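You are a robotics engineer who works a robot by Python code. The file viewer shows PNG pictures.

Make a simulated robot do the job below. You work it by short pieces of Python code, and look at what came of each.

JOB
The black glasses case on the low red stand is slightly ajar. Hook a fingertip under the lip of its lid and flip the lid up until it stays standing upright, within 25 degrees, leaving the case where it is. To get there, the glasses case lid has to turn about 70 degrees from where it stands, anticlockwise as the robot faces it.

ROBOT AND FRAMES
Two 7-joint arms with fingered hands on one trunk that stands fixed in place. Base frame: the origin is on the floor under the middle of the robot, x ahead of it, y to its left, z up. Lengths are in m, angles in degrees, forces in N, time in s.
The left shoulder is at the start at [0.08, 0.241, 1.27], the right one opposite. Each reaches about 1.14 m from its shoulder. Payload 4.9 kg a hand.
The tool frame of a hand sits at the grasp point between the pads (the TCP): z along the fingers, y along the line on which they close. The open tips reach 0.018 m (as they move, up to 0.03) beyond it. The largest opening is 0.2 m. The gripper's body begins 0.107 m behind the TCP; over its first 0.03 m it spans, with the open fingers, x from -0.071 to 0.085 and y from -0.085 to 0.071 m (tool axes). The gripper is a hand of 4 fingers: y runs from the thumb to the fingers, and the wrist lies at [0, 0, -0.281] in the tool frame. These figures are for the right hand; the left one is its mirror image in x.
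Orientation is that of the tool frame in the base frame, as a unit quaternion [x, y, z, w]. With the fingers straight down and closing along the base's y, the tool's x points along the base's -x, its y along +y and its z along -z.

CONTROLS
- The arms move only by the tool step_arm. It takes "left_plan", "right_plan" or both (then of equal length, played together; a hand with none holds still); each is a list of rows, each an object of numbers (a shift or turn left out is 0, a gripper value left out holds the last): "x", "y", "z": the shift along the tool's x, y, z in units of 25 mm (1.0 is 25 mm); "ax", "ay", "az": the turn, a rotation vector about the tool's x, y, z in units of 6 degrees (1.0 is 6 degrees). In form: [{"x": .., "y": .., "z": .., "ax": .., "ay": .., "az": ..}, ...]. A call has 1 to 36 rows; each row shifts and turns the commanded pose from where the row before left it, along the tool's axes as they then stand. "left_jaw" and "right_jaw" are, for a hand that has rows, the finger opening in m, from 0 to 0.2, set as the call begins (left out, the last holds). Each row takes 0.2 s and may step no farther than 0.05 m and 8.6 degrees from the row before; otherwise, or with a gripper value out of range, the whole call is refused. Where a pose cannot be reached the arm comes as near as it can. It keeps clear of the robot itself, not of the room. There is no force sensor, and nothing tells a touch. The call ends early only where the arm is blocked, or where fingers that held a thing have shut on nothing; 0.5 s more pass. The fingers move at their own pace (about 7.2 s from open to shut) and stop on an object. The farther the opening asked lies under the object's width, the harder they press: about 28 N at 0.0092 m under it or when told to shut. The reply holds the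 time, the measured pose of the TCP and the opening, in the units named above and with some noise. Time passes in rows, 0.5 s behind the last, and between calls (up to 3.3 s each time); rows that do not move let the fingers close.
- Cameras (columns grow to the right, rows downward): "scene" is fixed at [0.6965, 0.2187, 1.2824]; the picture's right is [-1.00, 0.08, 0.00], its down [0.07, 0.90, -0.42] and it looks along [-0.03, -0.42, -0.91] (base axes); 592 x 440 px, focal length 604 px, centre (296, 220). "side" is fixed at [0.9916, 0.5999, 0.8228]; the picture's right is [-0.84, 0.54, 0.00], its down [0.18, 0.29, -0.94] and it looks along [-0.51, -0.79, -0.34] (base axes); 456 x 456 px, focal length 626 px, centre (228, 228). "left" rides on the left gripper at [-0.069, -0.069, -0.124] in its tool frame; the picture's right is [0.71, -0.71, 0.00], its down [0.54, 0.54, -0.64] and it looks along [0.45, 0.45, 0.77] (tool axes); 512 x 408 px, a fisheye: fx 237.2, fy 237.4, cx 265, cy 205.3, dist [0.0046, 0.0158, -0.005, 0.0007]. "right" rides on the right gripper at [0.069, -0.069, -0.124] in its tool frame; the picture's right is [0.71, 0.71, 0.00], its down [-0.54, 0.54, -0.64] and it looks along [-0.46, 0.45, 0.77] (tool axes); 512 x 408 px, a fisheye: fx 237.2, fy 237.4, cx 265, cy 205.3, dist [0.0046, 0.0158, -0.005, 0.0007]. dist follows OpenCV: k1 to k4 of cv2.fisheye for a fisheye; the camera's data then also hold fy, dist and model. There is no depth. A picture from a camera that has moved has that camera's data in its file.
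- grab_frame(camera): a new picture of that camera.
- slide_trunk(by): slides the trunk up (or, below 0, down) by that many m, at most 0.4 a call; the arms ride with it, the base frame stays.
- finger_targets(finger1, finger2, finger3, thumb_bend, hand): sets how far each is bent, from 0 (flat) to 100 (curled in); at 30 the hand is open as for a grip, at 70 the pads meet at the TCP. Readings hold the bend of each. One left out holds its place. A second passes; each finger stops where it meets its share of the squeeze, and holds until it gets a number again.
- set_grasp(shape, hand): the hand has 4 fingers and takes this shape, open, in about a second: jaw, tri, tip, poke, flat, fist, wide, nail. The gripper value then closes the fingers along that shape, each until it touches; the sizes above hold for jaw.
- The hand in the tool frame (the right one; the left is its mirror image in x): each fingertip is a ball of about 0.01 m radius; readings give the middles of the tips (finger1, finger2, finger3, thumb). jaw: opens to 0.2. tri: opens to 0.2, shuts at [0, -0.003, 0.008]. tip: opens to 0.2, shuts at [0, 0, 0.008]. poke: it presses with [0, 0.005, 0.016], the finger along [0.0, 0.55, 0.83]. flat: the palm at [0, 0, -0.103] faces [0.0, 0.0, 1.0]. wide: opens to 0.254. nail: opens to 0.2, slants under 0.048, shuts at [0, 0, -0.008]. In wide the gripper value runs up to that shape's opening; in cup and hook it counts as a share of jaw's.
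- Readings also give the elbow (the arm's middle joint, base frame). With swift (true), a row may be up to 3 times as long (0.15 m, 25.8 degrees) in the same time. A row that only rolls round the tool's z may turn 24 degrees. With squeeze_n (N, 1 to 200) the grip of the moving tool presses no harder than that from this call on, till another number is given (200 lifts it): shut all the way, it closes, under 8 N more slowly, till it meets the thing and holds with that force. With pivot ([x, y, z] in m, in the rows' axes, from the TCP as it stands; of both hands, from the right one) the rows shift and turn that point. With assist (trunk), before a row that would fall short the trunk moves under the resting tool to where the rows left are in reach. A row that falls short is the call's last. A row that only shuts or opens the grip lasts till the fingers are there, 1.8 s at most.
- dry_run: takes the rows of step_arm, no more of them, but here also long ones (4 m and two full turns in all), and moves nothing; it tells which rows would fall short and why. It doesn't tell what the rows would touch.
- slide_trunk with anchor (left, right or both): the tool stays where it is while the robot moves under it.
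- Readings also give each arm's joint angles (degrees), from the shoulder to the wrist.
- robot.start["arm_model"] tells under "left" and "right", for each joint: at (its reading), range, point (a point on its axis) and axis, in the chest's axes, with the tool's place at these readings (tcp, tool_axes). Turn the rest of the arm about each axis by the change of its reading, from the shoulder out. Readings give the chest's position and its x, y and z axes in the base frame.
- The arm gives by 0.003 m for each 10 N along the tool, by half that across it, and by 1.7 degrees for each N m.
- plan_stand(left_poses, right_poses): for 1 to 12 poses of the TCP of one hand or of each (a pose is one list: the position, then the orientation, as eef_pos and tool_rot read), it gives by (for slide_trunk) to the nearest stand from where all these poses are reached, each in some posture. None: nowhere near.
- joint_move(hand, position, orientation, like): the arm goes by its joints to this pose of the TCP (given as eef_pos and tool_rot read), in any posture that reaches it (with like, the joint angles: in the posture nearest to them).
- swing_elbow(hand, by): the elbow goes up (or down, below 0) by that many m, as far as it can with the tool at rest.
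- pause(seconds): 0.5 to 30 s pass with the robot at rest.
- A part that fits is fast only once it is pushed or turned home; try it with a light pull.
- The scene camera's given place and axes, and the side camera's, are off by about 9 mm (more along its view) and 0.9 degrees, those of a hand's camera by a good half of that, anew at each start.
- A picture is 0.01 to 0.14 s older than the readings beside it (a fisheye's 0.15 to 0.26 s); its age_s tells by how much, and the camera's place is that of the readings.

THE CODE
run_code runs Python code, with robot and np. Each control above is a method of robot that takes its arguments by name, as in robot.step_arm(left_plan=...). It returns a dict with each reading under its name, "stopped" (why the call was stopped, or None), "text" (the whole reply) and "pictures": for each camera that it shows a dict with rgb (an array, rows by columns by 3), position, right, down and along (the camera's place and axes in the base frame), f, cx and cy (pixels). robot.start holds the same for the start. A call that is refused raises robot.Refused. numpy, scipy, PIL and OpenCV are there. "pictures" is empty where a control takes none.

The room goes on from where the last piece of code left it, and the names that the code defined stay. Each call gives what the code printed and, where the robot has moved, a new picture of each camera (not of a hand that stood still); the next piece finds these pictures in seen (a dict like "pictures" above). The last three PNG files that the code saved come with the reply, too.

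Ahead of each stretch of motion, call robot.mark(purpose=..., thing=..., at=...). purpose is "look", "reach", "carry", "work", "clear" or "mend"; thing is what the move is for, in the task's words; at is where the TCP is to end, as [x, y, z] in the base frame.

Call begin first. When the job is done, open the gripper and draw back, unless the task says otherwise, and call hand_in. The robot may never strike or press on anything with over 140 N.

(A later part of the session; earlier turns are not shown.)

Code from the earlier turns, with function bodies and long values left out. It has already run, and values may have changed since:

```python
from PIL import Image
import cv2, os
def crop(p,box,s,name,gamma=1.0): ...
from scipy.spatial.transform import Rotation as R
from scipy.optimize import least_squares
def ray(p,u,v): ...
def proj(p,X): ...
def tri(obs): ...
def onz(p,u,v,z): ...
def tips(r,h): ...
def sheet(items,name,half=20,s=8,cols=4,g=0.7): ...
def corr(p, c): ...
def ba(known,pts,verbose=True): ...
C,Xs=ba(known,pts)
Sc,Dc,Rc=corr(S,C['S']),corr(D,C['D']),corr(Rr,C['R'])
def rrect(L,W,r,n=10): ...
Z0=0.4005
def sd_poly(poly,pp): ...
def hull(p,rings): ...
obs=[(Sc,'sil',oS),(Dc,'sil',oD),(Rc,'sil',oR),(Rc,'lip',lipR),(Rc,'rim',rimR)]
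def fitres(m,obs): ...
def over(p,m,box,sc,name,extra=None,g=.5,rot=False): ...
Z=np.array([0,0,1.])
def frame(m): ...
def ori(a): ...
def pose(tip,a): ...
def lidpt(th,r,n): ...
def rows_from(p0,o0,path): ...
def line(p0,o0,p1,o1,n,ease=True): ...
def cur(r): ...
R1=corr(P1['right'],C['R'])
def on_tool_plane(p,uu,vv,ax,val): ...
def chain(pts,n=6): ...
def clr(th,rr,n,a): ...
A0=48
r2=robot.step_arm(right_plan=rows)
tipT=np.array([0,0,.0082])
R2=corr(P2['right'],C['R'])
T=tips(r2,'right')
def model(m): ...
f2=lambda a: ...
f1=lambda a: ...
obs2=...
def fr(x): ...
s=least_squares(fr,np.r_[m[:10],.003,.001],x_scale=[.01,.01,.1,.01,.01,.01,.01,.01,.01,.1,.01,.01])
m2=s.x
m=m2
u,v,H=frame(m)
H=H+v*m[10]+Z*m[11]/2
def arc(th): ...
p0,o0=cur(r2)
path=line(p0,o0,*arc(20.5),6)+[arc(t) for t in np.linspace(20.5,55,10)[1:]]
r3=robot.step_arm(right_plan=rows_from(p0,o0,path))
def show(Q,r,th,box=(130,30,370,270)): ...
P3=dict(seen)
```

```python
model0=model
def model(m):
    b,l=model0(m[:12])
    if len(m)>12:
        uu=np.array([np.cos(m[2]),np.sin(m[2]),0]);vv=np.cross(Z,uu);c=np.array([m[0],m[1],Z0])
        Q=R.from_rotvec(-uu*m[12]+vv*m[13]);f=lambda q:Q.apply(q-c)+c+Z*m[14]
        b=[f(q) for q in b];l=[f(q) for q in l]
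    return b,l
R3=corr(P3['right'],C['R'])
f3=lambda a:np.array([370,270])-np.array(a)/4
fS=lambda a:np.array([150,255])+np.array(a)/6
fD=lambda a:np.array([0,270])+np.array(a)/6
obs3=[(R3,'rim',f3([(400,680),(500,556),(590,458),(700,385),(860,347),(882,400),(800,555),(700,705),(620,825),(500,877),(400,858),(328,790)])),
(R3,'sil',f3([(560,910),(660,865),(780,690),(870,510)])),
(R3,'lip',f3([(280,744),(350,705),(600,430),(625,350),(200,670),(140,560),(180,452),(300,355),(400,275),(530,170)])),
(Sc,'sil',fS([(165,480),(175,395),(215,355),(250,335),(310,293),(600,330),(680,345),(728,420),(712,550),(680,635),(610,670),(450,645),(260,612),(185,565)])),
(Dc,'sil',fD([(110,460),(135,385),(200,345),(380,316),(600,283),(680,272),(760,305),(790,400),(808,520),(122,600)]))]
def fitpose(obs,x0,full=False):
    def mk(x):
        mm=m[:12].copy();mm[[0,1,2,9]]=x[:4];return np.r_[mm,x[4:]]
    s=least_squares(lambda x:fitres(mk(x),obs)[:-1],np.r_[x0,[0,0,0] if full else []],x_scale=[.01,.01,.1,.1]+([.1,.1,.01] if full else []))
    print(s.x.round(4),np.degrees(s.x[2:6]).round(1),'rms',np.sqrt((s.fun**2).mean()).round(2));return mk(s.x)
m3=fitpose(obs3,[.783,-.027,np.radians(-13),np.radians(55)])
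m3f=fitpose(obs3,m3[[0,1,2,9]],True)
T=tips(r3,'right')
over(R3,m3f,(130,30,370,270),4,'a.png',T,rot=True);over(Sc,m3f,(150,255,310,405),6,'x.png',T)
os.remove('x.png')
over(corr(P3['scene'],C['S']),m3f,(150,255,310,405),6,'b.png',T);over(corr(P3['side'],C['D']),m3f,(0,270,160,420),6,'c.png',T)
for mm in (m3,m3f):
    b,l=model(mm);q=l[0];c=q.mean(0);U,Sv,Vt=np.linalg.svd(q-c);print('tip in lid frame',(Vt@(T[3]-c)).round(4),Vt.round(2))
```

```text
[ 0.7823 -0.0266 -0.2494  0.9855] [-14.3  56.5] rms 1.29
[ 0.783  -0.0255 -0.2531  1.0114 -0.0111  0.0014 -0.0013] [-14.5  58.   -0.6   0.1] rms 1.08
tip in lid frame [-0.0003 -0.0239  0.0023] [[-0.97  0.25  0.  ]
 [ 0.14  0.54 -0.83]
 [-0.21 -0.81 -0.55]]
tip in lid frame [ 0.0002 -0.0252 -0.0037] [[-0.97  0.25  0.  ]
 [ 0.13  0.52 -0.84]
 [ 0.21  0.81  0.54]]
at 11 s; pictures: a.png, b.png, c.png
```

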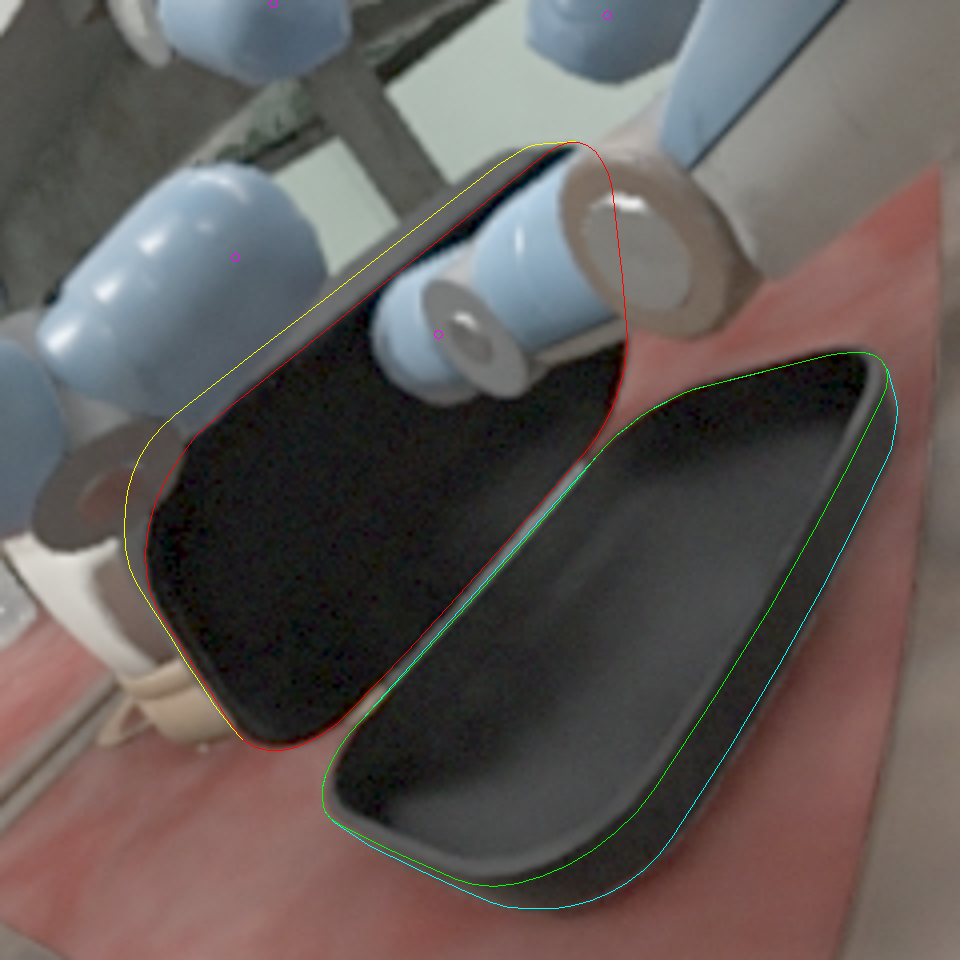

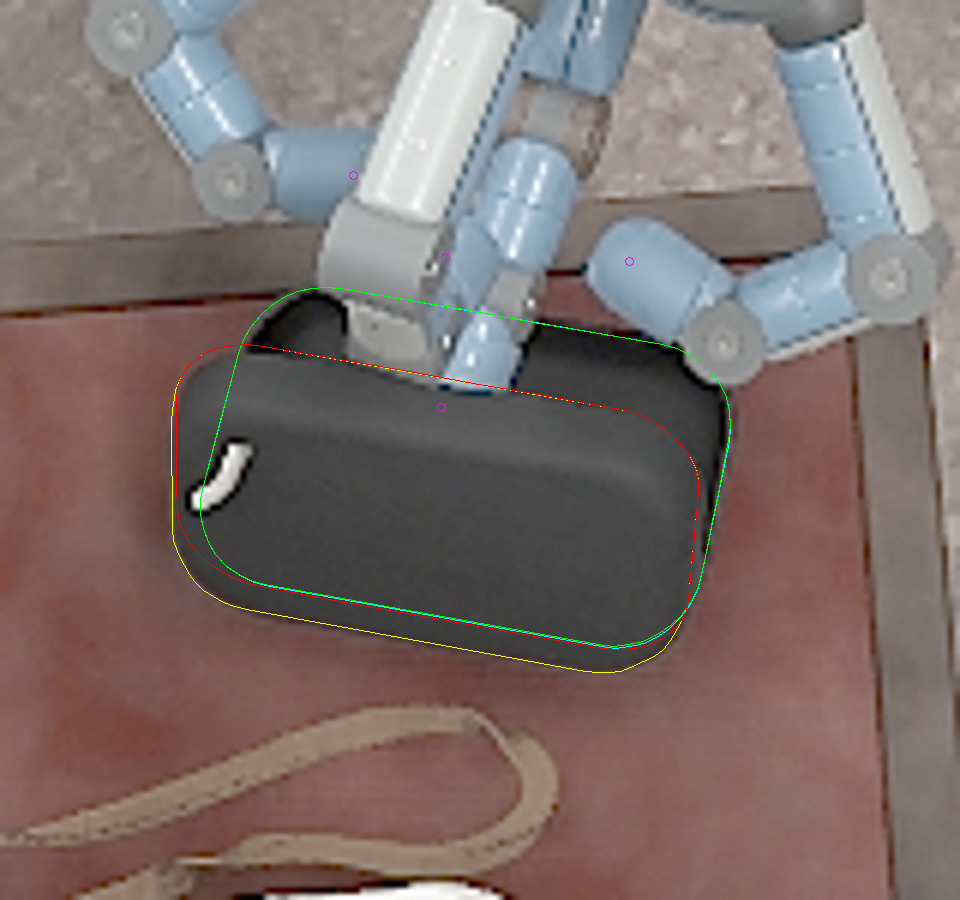

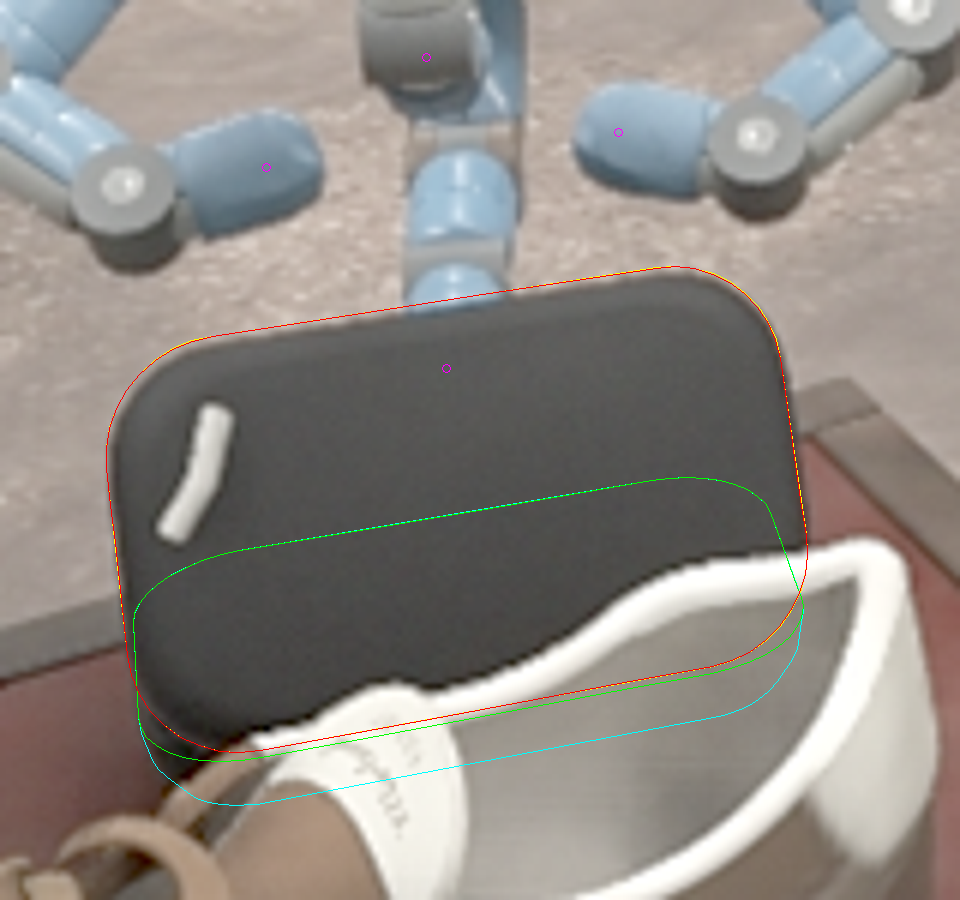

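```python
m_start=m.copy();v_hand=v.copy()
m=m3.copy();m[[0,1,2]]=(m3[[0,1,2]]+m3f[[0,1,2]])/2
u,v,H=frame(m);H=H+v*m[10]+Z*m[11]/2
def ori(a):
    a=np.radians(a);z=np.cos(a)*v_hand-np.sin(a)*Z;y=np.sin(a)*v_hand+np.cos(a)*Z
    return R.from_matrix(np.c_[np.cross(y,z),y,z])
p0,o0=cur(r3);t0=p0+o0.apply(tipT);d=t0-H
rr0=np.hypot(d@v,d[2]);ph0=np.degrees(np.arctan2(d[2],-d@v));du=d@u;print(rr0,ph0,du)
a0=np.degrees(np.arcsin(-o0.apply([0,0,1])[2]))
path=[]
for k in np.linspace(0,1,12)[1:]:
    path.append(pose(lidpt(ph0+(93-ph0)*k,rr0+(.0605-rr0)*min(1,k*1.5),0)+du*u,a0+(25-a0)*k))
robot.mark(purpose="work",thing="glasses case lid",at=[float(x) for x in path[-1][0]])
r4=robot.step_arm(right_plan=rows_from(p0,o0,path));print(r4['stopped'],r4['right_eef_pos'],path[-1][0],tips(r4,'right')[3])
```

```text
0.06407234174078533 53.995868797568576 -0.00022927348307473486
None [0.7907, 0.0091, 0.4829] [0.79019646 0.00882244 0.48201632] [0.79398277 0.0158601  0.47959932]
at 14 s; pictures: scene, right, side
```

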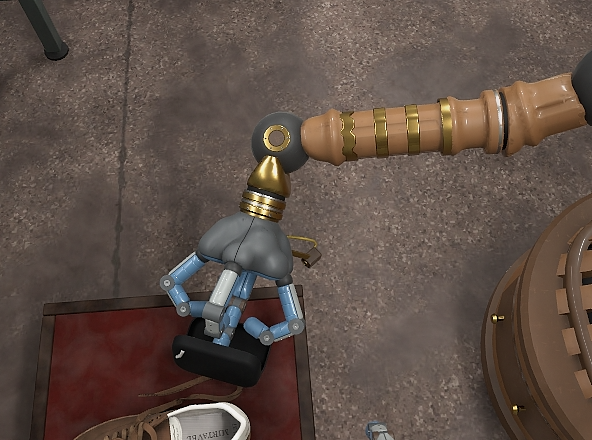

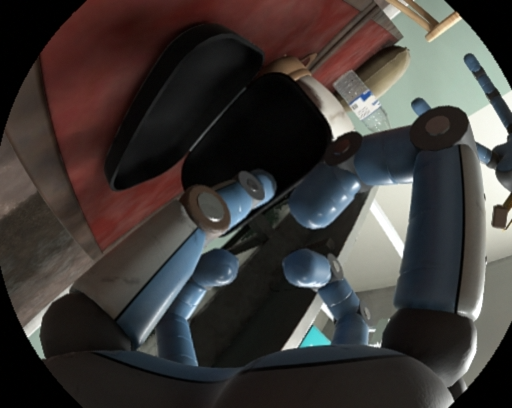

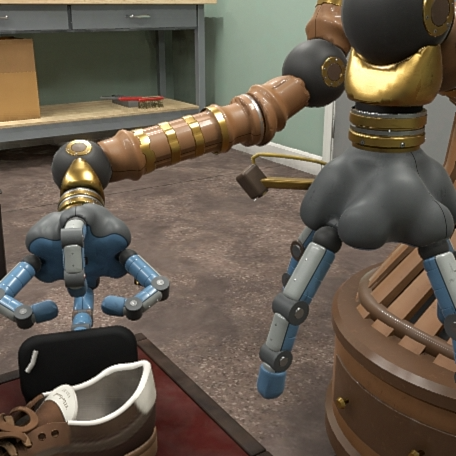

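```python
P4=dict(seen);show(P4,r4,90,box=(90,10,350,270))
```

```text
at 14 s; pictures: a.png, b.png, c.png
```

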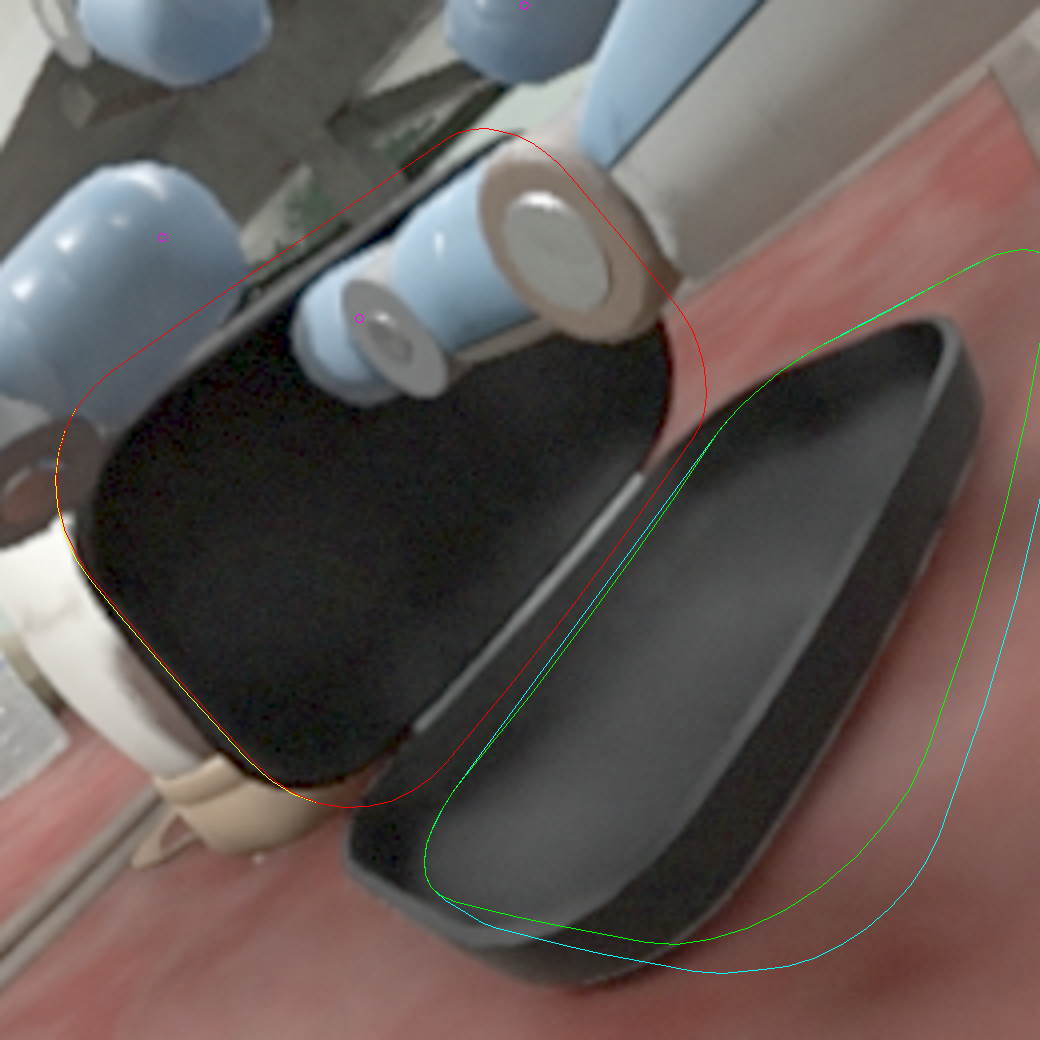

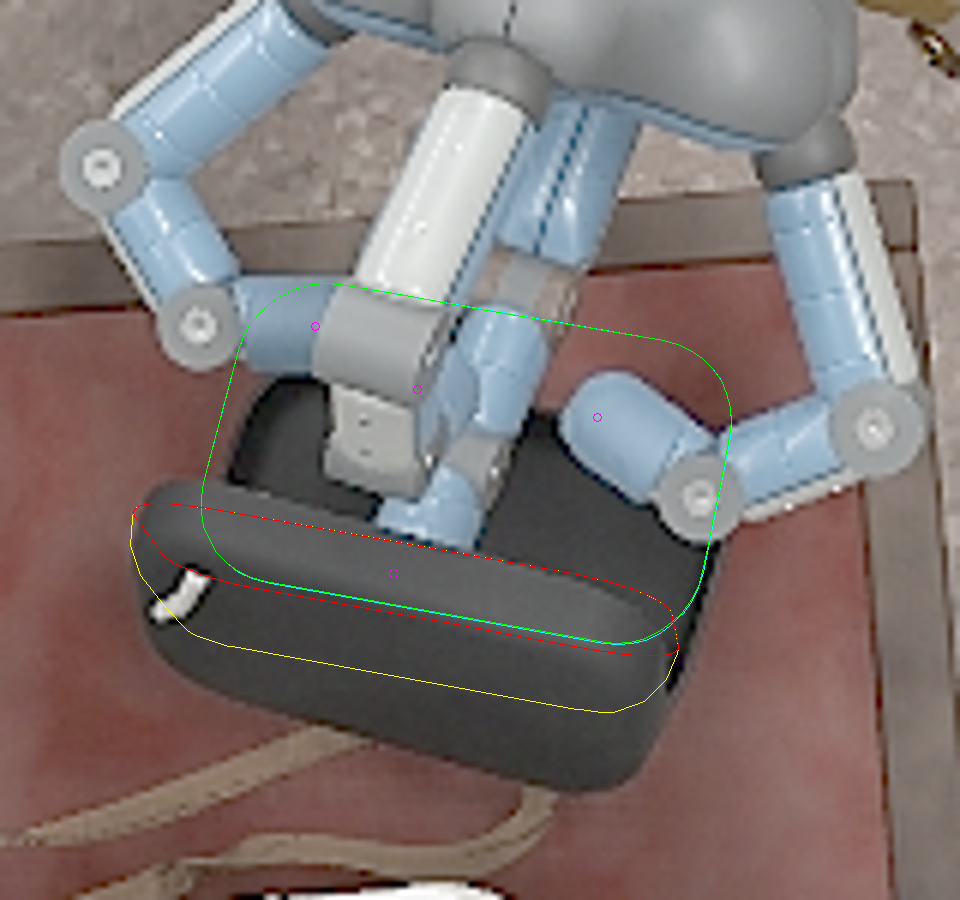

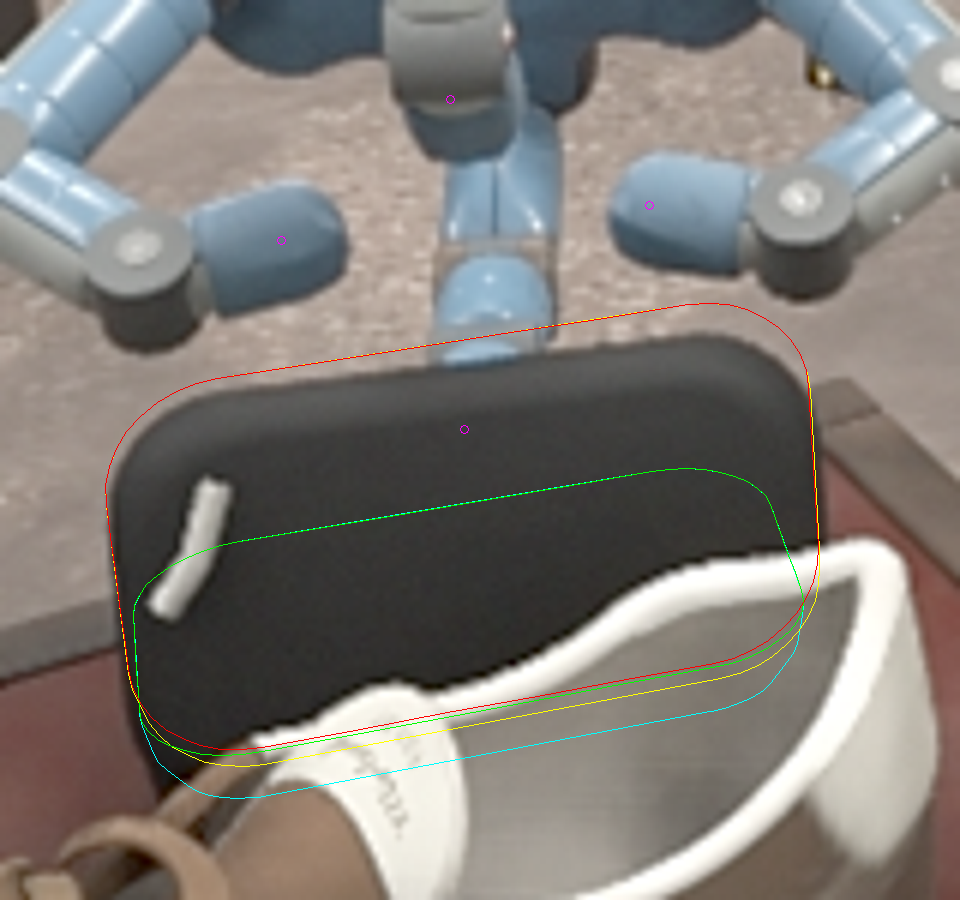

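```python
R4=corr(P4['right'],C['R'])
f4=lambda a:np.array([350,270])-np.array(a)/4
obs4=[(R4,'rim',f4([(420,722),(530,598),(638,475),(750,388),(920,318),(962,345),(880,510),(780,690),(680,840),(580,925),(490,947),(400,905),(345,855)])),
(R4,'sil',f4([(580,985),(710,915),(830,730),(950,505),(982,410)])),
(R4,'lip',f4([(310,790),(390,750),(640,468),(672,375),(230,757),(130,635),(76,530),(110,440),(200,355),(350,235),(480,148)])),
(Sc,'sil',fS([(133,540),(145,495),(185,480),(245,415),(300,378),(540,412),(718,560),(680,690),(635,775),(580,793),(400,745),(230,700),(155,650)])),
(Dc,'sil',fD([(112,510),(135,440),(200,395),(400,368),(600,343),(710,334),(785,365),(815,440),(826,520),(125,700)]))]
m4=fitpose(obs4,[.787,0,np.radians(-19),np.radians(70)])
m4f=fitpose(obs4,m4[[0,1,2,9]],True)
T=tips(r4,'right')
over(R4,m4f,(90,10,350,270),4,'a.png',T,rot=True)
over(corr(P4['scene'],C['S']),m4f,(150,255,310,405),6,'b.png',T);over(corr(P4['side'],C['D']),m4f,(0,270,160,420),6,'c.png',T)
for mm in (m4,m4f):
    b,l=model(mm);q=l[0];c=q.mean(0);U,Sv,Vt=np.linalg.svd(q-c);print('tip in lid frame',(Vt@(T[3]-c)).round(4),Vt.round(2))
print(r4['text'])
```

```text
[ 0.7851 -0.0055 -0.3575  1.2012] [-20.5  68.8] rms 1.7
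[ 7.8640e-01 -3.3000e-03 -3.6490e-01  1.2366e+00 -2.3900e-02 -5.0000e-04
 -1.8000e-03] [-20.9  70.9  -1.4  -0. ] rms 1.22
tip in lid frame [-0.0009 -0.0235 -0.0064] [[-0.94  0.35 -0.  ]
 [ 0.13  0.34 -0.93]
 [-0.33 -0.87 -0.36]]
tip in lid frame [-0.0003 -0.0251 -0.004 ] [[-0.93  0.36 -0.  ]
 [ 0.13  0.33 -0.94]
 [-0.33 -0.87 -0.35]]
clock: 13.8
left_eef_pos: [0.6047, 0.2502, 0.5335]
left_tool_rot: [-0.001, 1.0, 0.0, -0.001]
left_opening: 0.1998
left_shape: jaw
left_bend: [30.0, 30.0, 30.0, 30.0]
left_fingertips: [[-0.1103, 0.0011, 0.0077], [-0.0007, 0.11, 0.0073], [0.1096, -0.0002, 0.009], [0.0001, -0.1108, 0.0077]]
left_joint angles: [-4.0, 11.6, 5.8, 103.5, -1.3, -114.9, 87.8]
left_elbow: [0.2112, 0.2358, 0.6795]
right_eef_pos: [0.7907, 0.0091, 0.4829]
right_tool_rot: [0.171, 0.827, 0.525, 0.111]
right_opening: 0.0
right_shape: poke
right_bend: [75.0, 75.0, 75.0, 82.0]
right_fingertips: [[0.033, -0.0001, -0.0393], [-0.0002, 0.0344, -0.0394], [-0.034, -0.0004, -0.038], [-0.0003, 0.0002, 0.0082]]
right_joint angles: [-15.0, 22.8, 22.1, 59.2, 58.1, -68.4, -90.9]
right_elbow: [0.2865, -0.2002, 0.71]
right joints allow a turn about the tool's z of: [270.0, -80.0]
trunk travel left (down, up): [-0.128, 0.712]
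chest position: [0.0043, -0.0006, 1.1093]
chest axes: [[1.0, 0.0, -0.004], [0.0, 1.0, -0.0003], [0.004, 0.0003, 1.0]]
at 14 s; pictures: a.png, b.png, c.png
```

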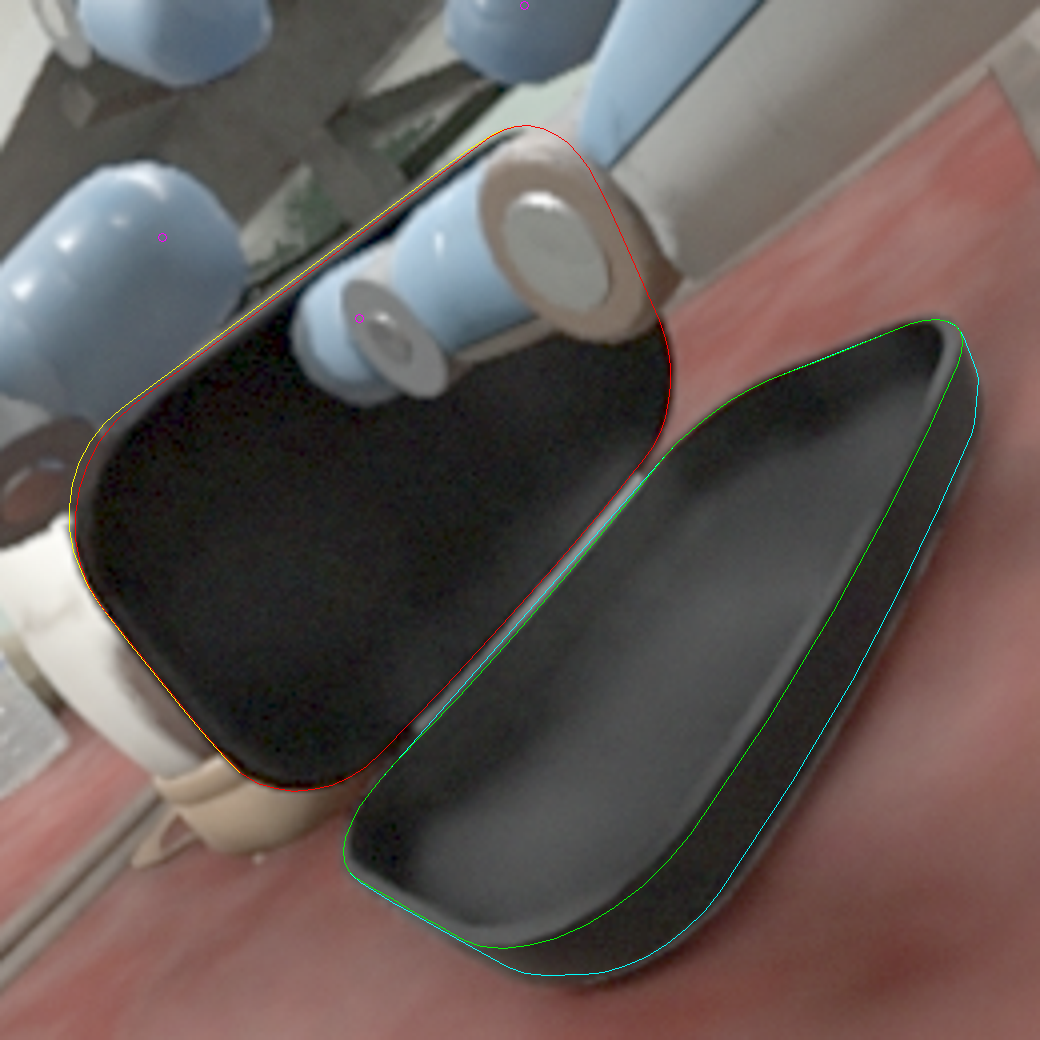

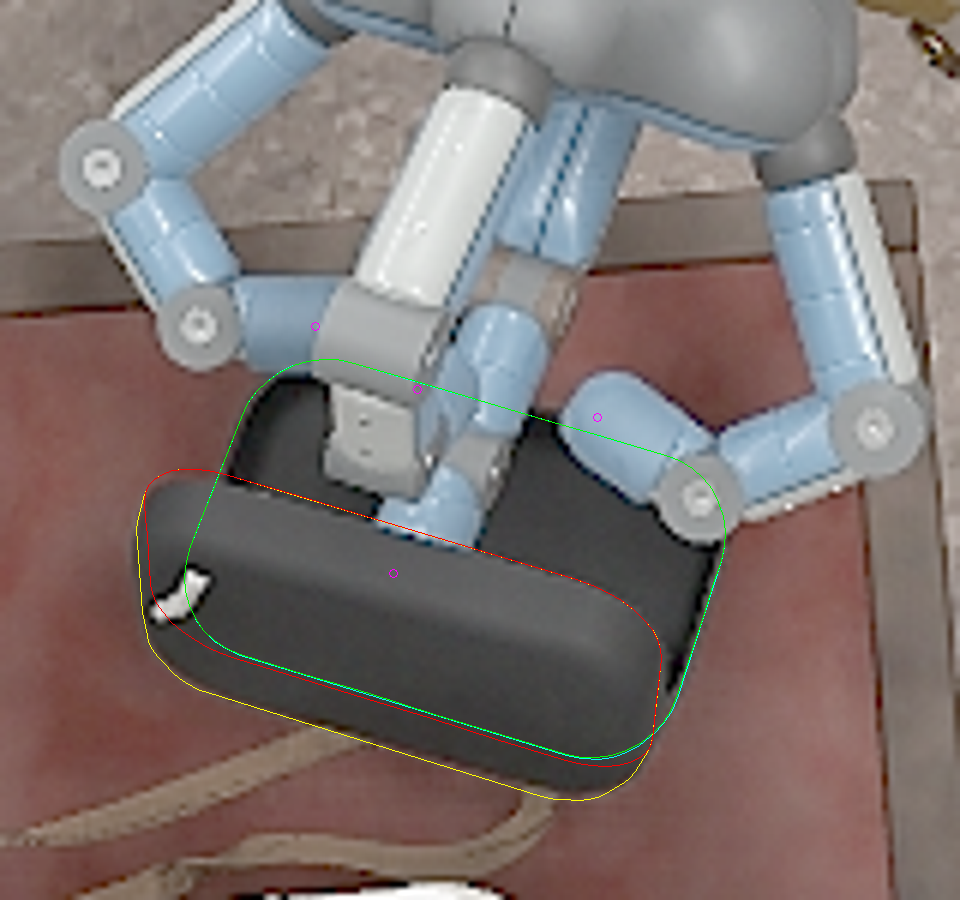

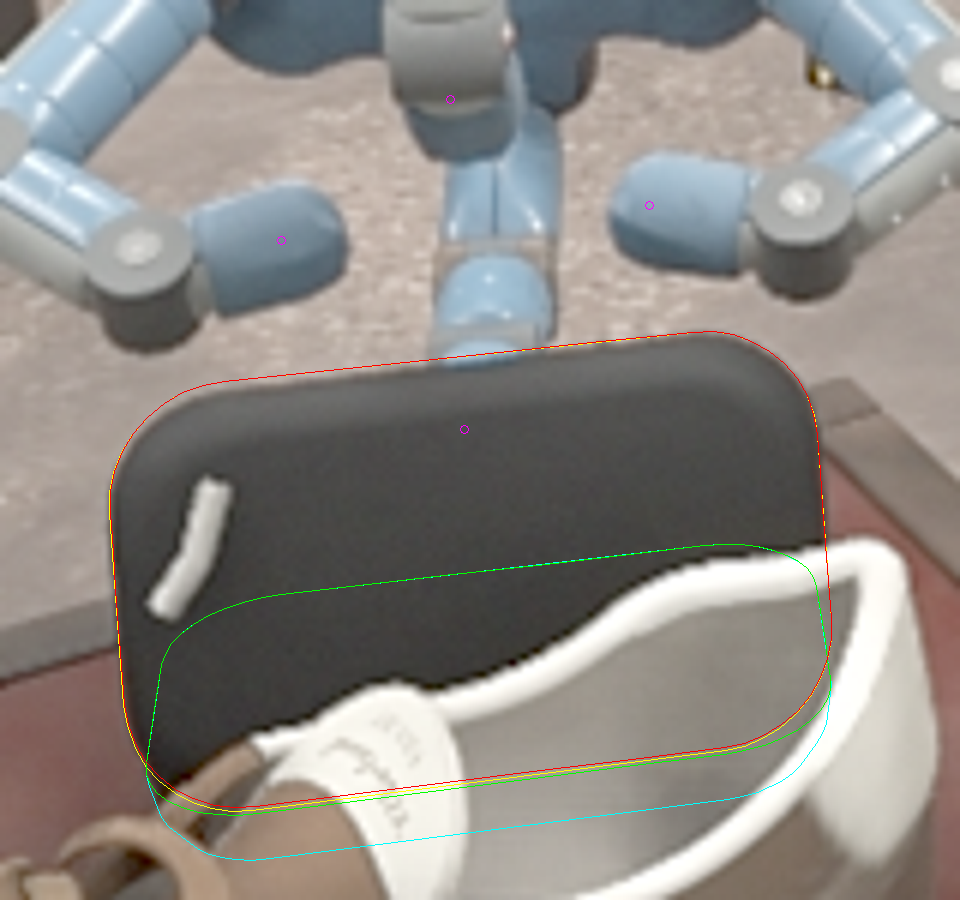

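```python
m=m4.copy();m[[0,1,2]]=(m4[[0,1,2]]+m4f[[0,1,2]])/2
u,v,H=frame(m);H=H+v*m[10]+Z*m[11]/2
p0,o0=cur(r4)
bk=np.array([.5,1.2,2,3,4,5,6,7,8])/1000;dn=np.array([1,2,2.6,3,3.4,3.7,4,4.3,4.6])/1000
path=[(p0+b*v-d*Z,o0) for b,d in zip(bk,dn)]
robot.mark(purpose="work",thing="glasses case lid",at=[float(x) for x in path[-1][0]])
r5=robot.step_arm(right_plan=rows_from(p0,o0,path));print(r5['stopped'],r5['right_eef_pos'],path[-1][0],tips(r5,'right')[3])
```

```text
None [0.7933, 0.0177, 0.4778] [0.79352717 0.01658379 0.4783    ] [0.79658277 0.0244601  0.47449932]
at 16 s; pictures: scene, right, side
```

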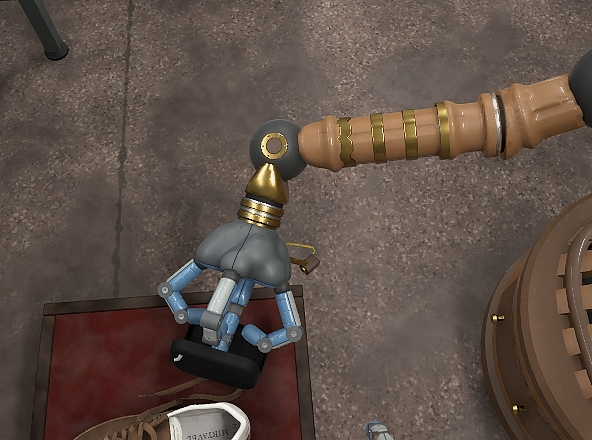

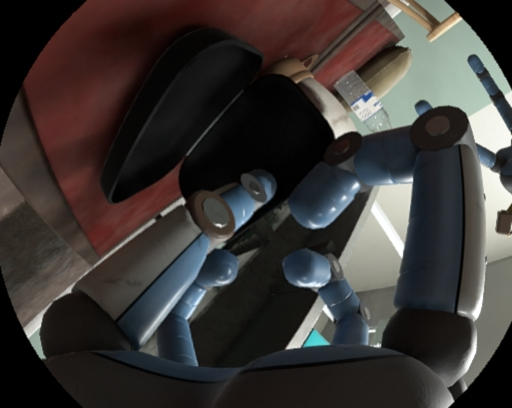

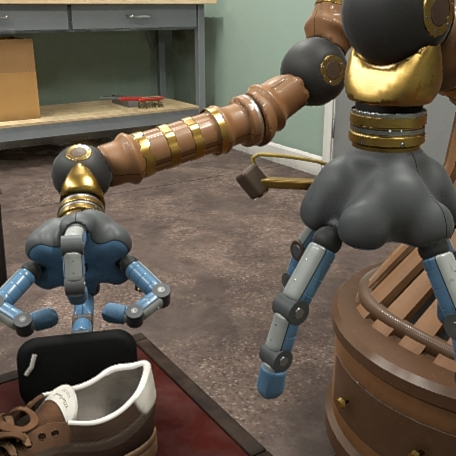

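```python
P5=dict(seen);T=tips(r5,'right');R5=corr(P5['right'],C['R'])
over(R5,m4f,(90,10,350,270),4,'a.png',T,rot=True)
over(corr(P5['scene'],C['S']),m4f,(150,255,310,405),6,'b.png',T);over(corr(P5['side'],C['D']),m4f,(0,270,160,420),6,'c.png',T)
```

```text
at 16 s; pictures: a.png, b.png, c.png
```

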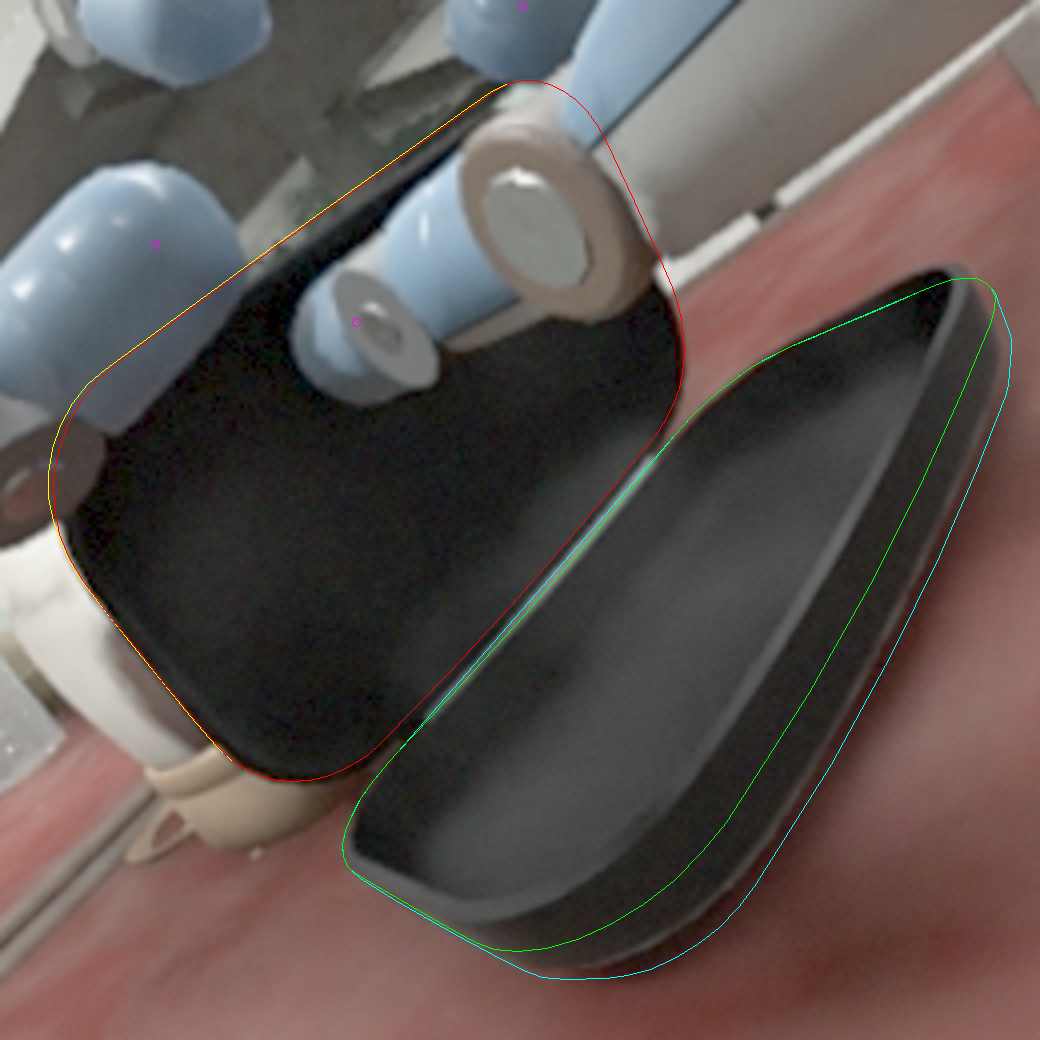

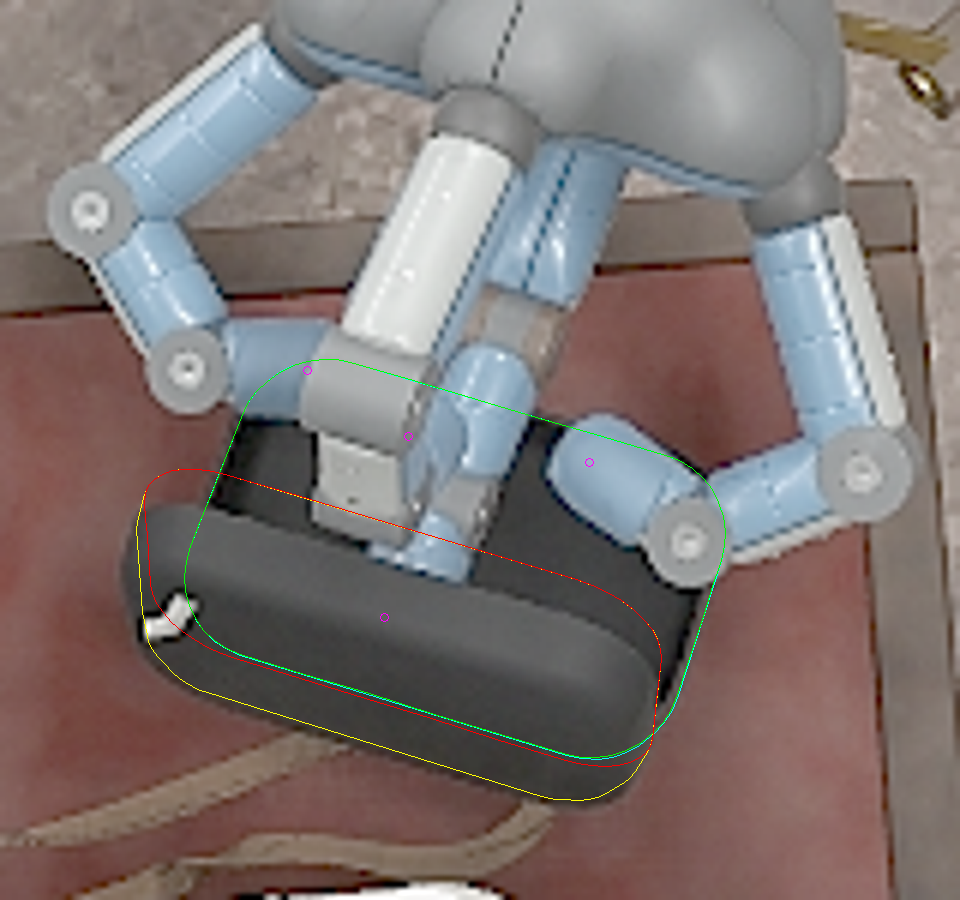

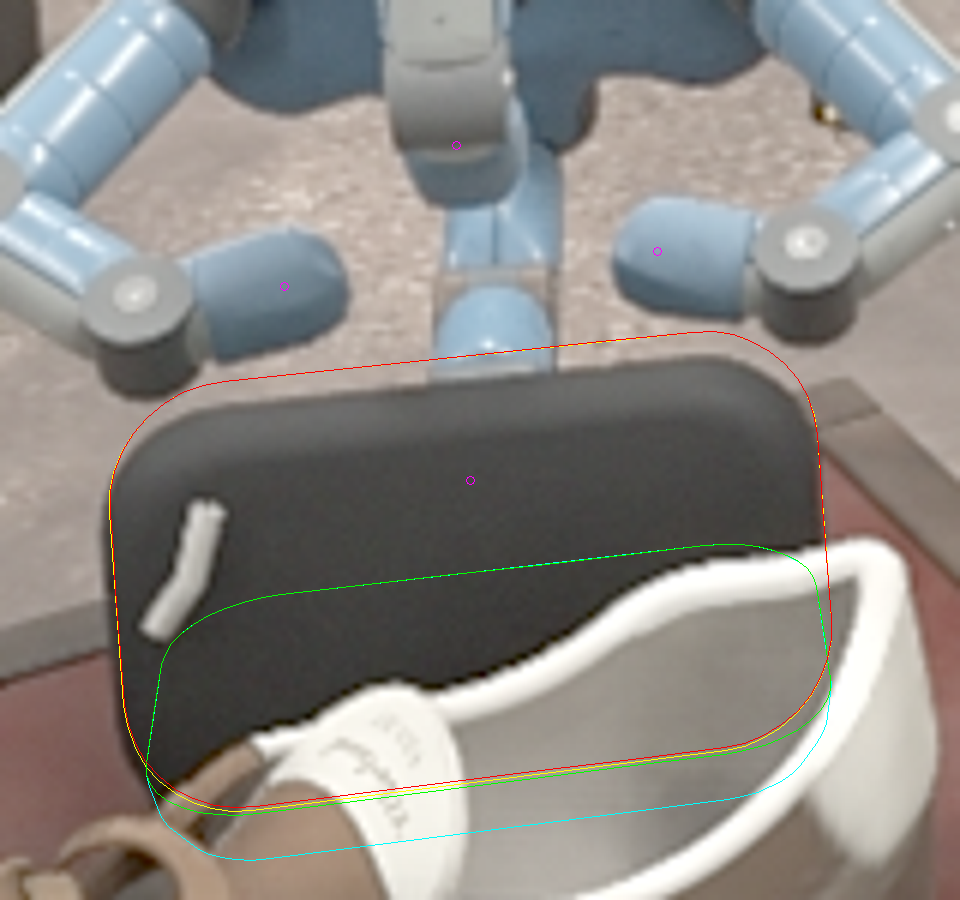

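```python
print(r5['text'])
obs5=[(R5,'rim',f4([(425,720),(540,590),(652,460),(760,360),(930,270),(970,290),(885,470),(780,660),(680,805),(580,885),(480,922),(400,890),(345,850)])),
(R5,'sil',f4([(590,968),(720,895),(840,715),(955,490),(998,360)])),
(R5,'lip',f4([(310,785),(390,748),(655,445),(686,360),(230,755),(120,620),(62,520),(270,268),(350,200),(480,108)])),
(Sc,'sil',fS([(122,570),(135,520),(185,503),(230,440),(545,418),(698,600),(665,715),(630,785),(575,810),(400,762),(230,705),(150,655)])),
(Dc,'sil',fD([(102,530),(130,455),(200,412),(400,388),(600,365),(710,356),(785,388),(812,450),(822,520),(118,720)]))]
m5f=fitpose(obs5,m4[[0,1,2,9]],True)
over(R5,m5f,(90,10,350,270),4,'a.png',T,rot=True)
b,l=model(m5f);q=l[0];c=q.mean(0);U,Sv,Vt=np.linalg.svd(q-c);print('tip in lid frame',(Vt@(T[3]-c)).round(4),Vt.round(2))
g=robot.grab_frame(camera='right');print(g.keys(),g['text'])
crop(g['pictures']['right'],(90,10,350,270),4,'b.png',.5)
Image.open('b.png').rotate(180).save('b.png')
```

```text
clock: 15.9
left_eef_pos: [0.6043, 0.2513, 0.5335]
left_tool_rot: [-0.001, 1.0, 0.0, -0.001]
left_opening: 0.1998
left_shape: jaw
left_bend: [30.0, 30.0, 30.0, 30.0]
left_fingertips: [[-0.1103, 0.0011, 0.0077], [-0.0007, 0.11, 0.0073], [0.1096, -0.0002, 0.009], [0.0001, -0.1108, 0.0077]]
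left_joint angles: [-4.0, 11.6, 5.8, 103.5, -1.3, -114.9, 87.8]
left_elbow: [0.2112, 0.2358, 0.6795]
right_eef_pos: [0.7933, 0.0177, 0.4778]
right_tool_rot: [0.171, 0.827, 0.525, 0.111]
right_opening: 0.0
right_shape: poke
right_bend: [75.0, 75.0, 75.0, 79.0]
right_fingertips: [[0.033, -0.0001, -0.0393], [-0.0002, 0.0344, -0.0394], [-0.034, -0.0004, -0.038], [-0.0003, 0.0002, 0.0082]]
right_joint angles: [-15.3, 23.7, 21.9, 57.2, 58.2, -67.2, -91.7]
right_elbow: [0.289, -0.1958, 0.7167]
right joints allow a turn about the tool's z of: [270.0, -80.0]
trunk travel left (down, up): [-0.128, 0.712]
chest position: [0.0043, -0.0006, 1.1093]
chest axes: [[1.0, 0.0, -0.004], [0.0, 1.0, -0.0003], [0.004, 0.0003, 1.0]]
[ 7.8690e-01 -3.8000e-03 -3.6730e-01  1.2466e+00  5.5500e-02  1.2000e-03
 -5.0000e-04] [-21.   71.4   3.2   0.1] rms 1.16
tip in lid frame [ 0.0012 -0.02   -0.0049] [[-0.93  0.36  0.  ]
 [ 0.09  0.25 -0.96]
 [-0.35 -0.9  -0.27]]
dict_keys(['stopped', 'text', 'taken', 'pictures']) taken
at 16 s; pictures: a.png, b.png
```

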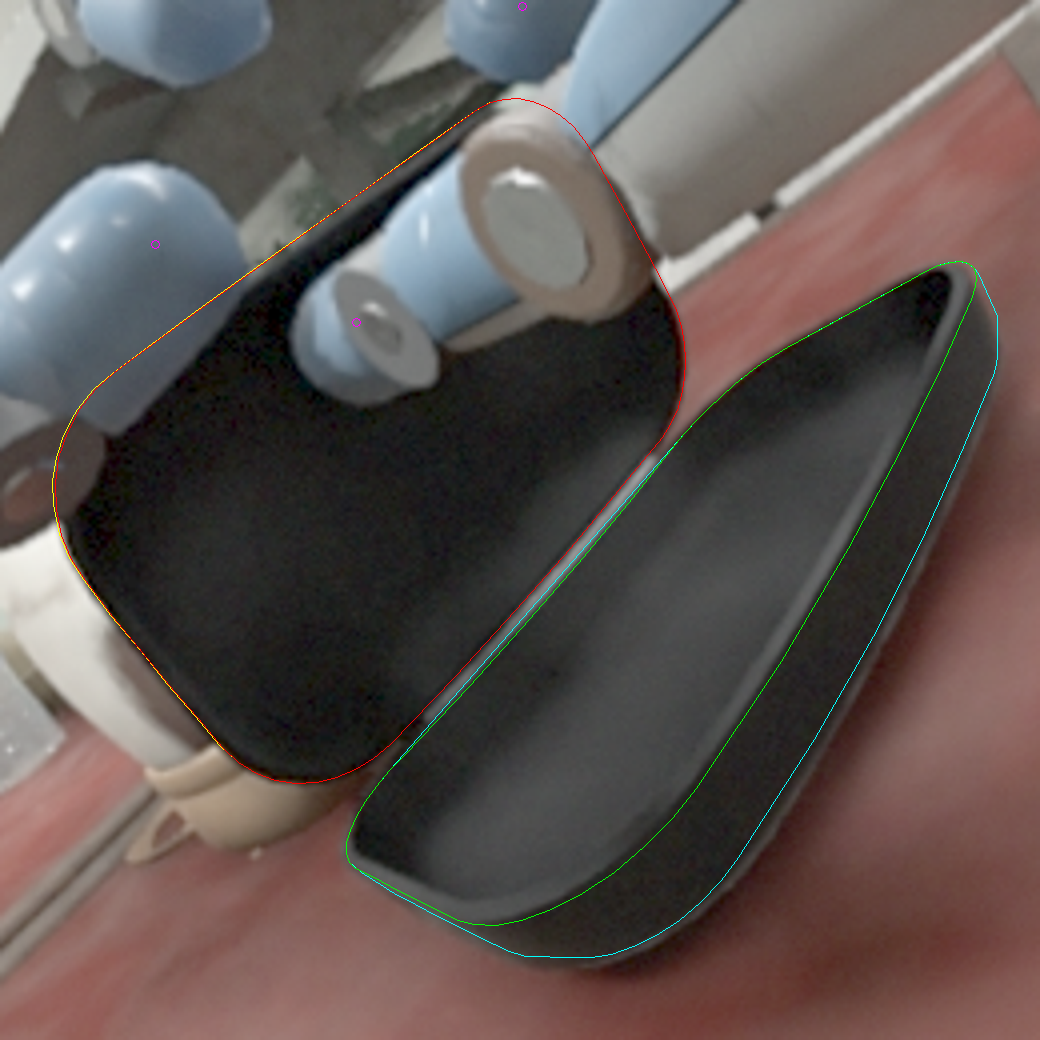

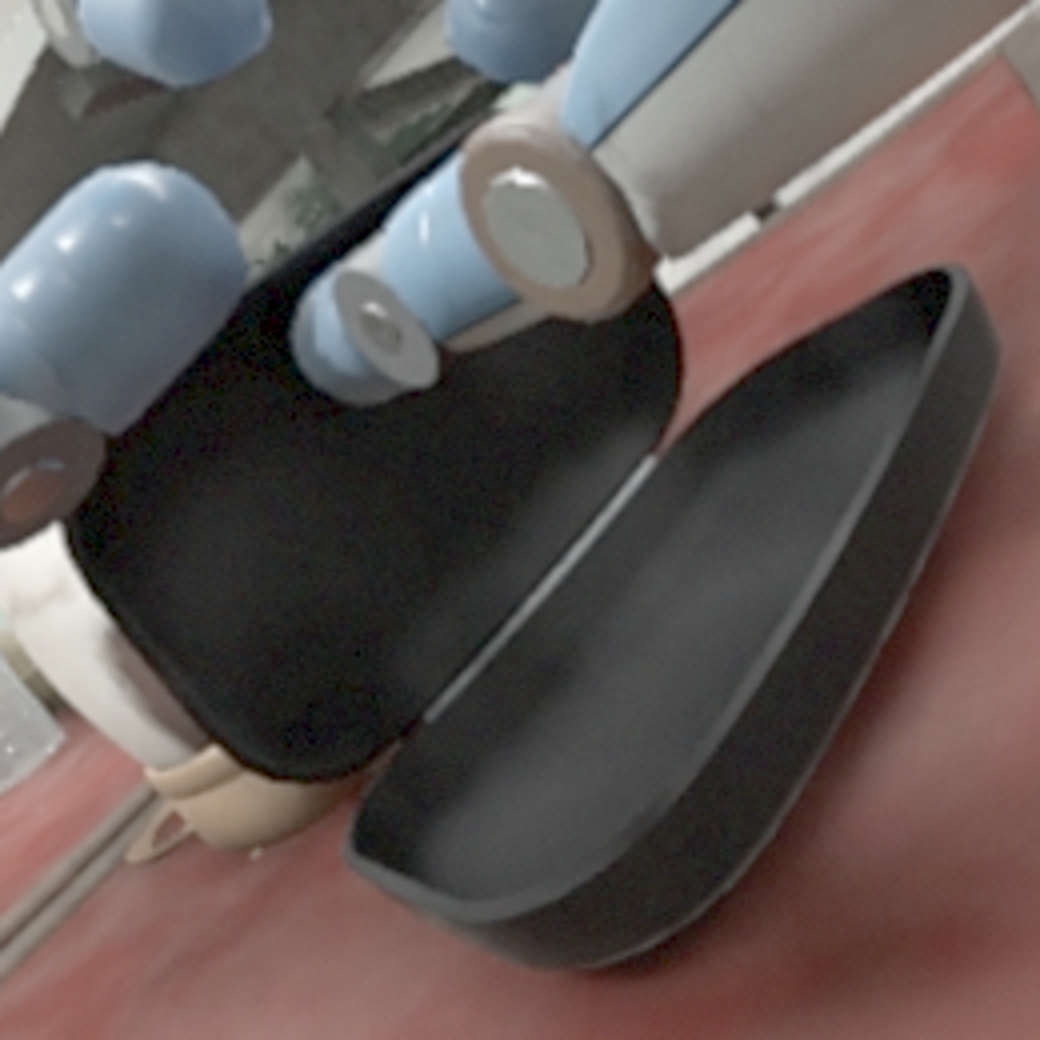

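```python
m[[0,1,2]]=[.7862,-.0043,np.radians(-20.8)];m[9]=np.radians(70.5)
u,v,H=frame(m);H=H+v*m[10]+Z*m[11]/2;print(H)
p5,o5=cur(r5)
def tp(p,uu,vv,ax,val,pp,oo):
    o,d=ray(p,uu,vv);o=oo.inv().apply(o-pp);d=oo.inv().apply(d)
    return (o+d*(val-o[ax])/d[ax]).round(4)
for n,a in dict(f3pip=(90,210),f3dip=(187,368),f1dip=(688,540),f1pip=(863,470)).items(): print(n,tp(Sc,*fS(a),1,.012,p5,o5))
for n,a in dict(thpip=(535,228),thdip=(382,327),thpip4=(556,252),thdip4=(390,337)).items(): print(n,tp(R5,*f4(a),0,.012,p5,o5))
F=[(.057,-.109),(.088,-.056),(.059,-.030),(.034,-.039)]
f2c=chain(np.array([(0,a,b) for a,b in F]),12)
f13=np.vstack([chain(np.array([(s*a,0,b) for a,b in F]),12) for s in (1,-1)])
thb=chain(np.array([(0,-.057,-.109),(0,-.033,-.052),(0,-.0135,-.0165),tipT]),30)
def gaps(p,o,th,mm=None):
    mm=(m if mm is None else mm).copy();mm[9]=np.radians(th);b,l=model(mm)
    dens=lambda q:chain(np.vstack([q,q[:1]]),16)
    lip,rim=dens(l[0]),dens(b[0])
    d=lambda A,B:np.linalg.norm((o.apply(A)+p)[:,None]-B[None],axis=2).min()
    return np.round([d(f2c,lip)-.0105,d(f13,lip)-.011,d(thb,lip)-.01,d(thb,rim)-.01,d(f13,rim)-.011,(o.apply(tipT)+p)[2]],4)
t5=p5+o5.apply(tipT);print('now',(t5-H)@v,t5[2],(t5-H)@u)
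def bez(a,b,c,k): return (1-k)**2*a+2*k*(1-k)*b+k*k*c
def vz(a,z): return np.r_[(H+a*v)[:2],z]
tB=vz(-.048,.430)
pathB=[]
for k in np.linspace(0,1,11)[1:]:
    k=.5*k+.5*(3*k*k-2*k**3)
    pathB.append(pose(bez(t5,vz(-.048,.470),tB,k),25+12*k))
print('f2-lip f13-lip thumb-lip thumb-rim f13-rim tipz')
for p,o in pathB: print(gaps(p,o,70.5))
```

```text
[0.80034264 0.03293077 0.41813376]
f3pip [-0.0892  0.012  -0.0586]
f3dip [-0.0573  0.012  -0.0325]
f1dip [ 0.0607  0.012  -0.0331]
f1pip [ 0.0923  0.012  -0.0598]
thpip [ 0.012  -0.0339 -0.052 ]
thdip [ 0.012  -0.0157 -0.0183]
thpip4 [ 0.012  -0.0367 -0.0508]
thdip4 [ 0.012  -0.0172 -0.0175]
now -0.009324455013803508 0.47431705017200804 -0.0008097804009937882
f2-lip f13-lip thumb-lip thumb-rim f13-rim tipz
[0.0268 0.0123 0.0081 0.0424 0.0614 0.4736]
[0.0286 0.0176 0.0091 0.0424 0.0605 0.4722]
[0.0303 0.0234 0.0114 0.0413 0.0588 0.4697]
[0.0312 0.0291 0.0162 0.0388 0.056  0.466 ]
[0.0302 0.0342 0.0226 0.0348 0.0519 0.4611]
[0.0272 0.0387 0.0299 0.0294 0.0468 0.455 ]
[0.0227 0.0425 0.0372 0.0232 0.041  0.4483]
[0.0173 0.0455 0.0411 0.0168 0.035  0.4413]
[0.0125 0.0477 0.0395 0.0108 0.0293 0.435 ]
[0.0091 0.0491 0.0384 0.0063 0.0248 0.43  ]
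at 16 s; pictures: none, as the robot has not moved
```

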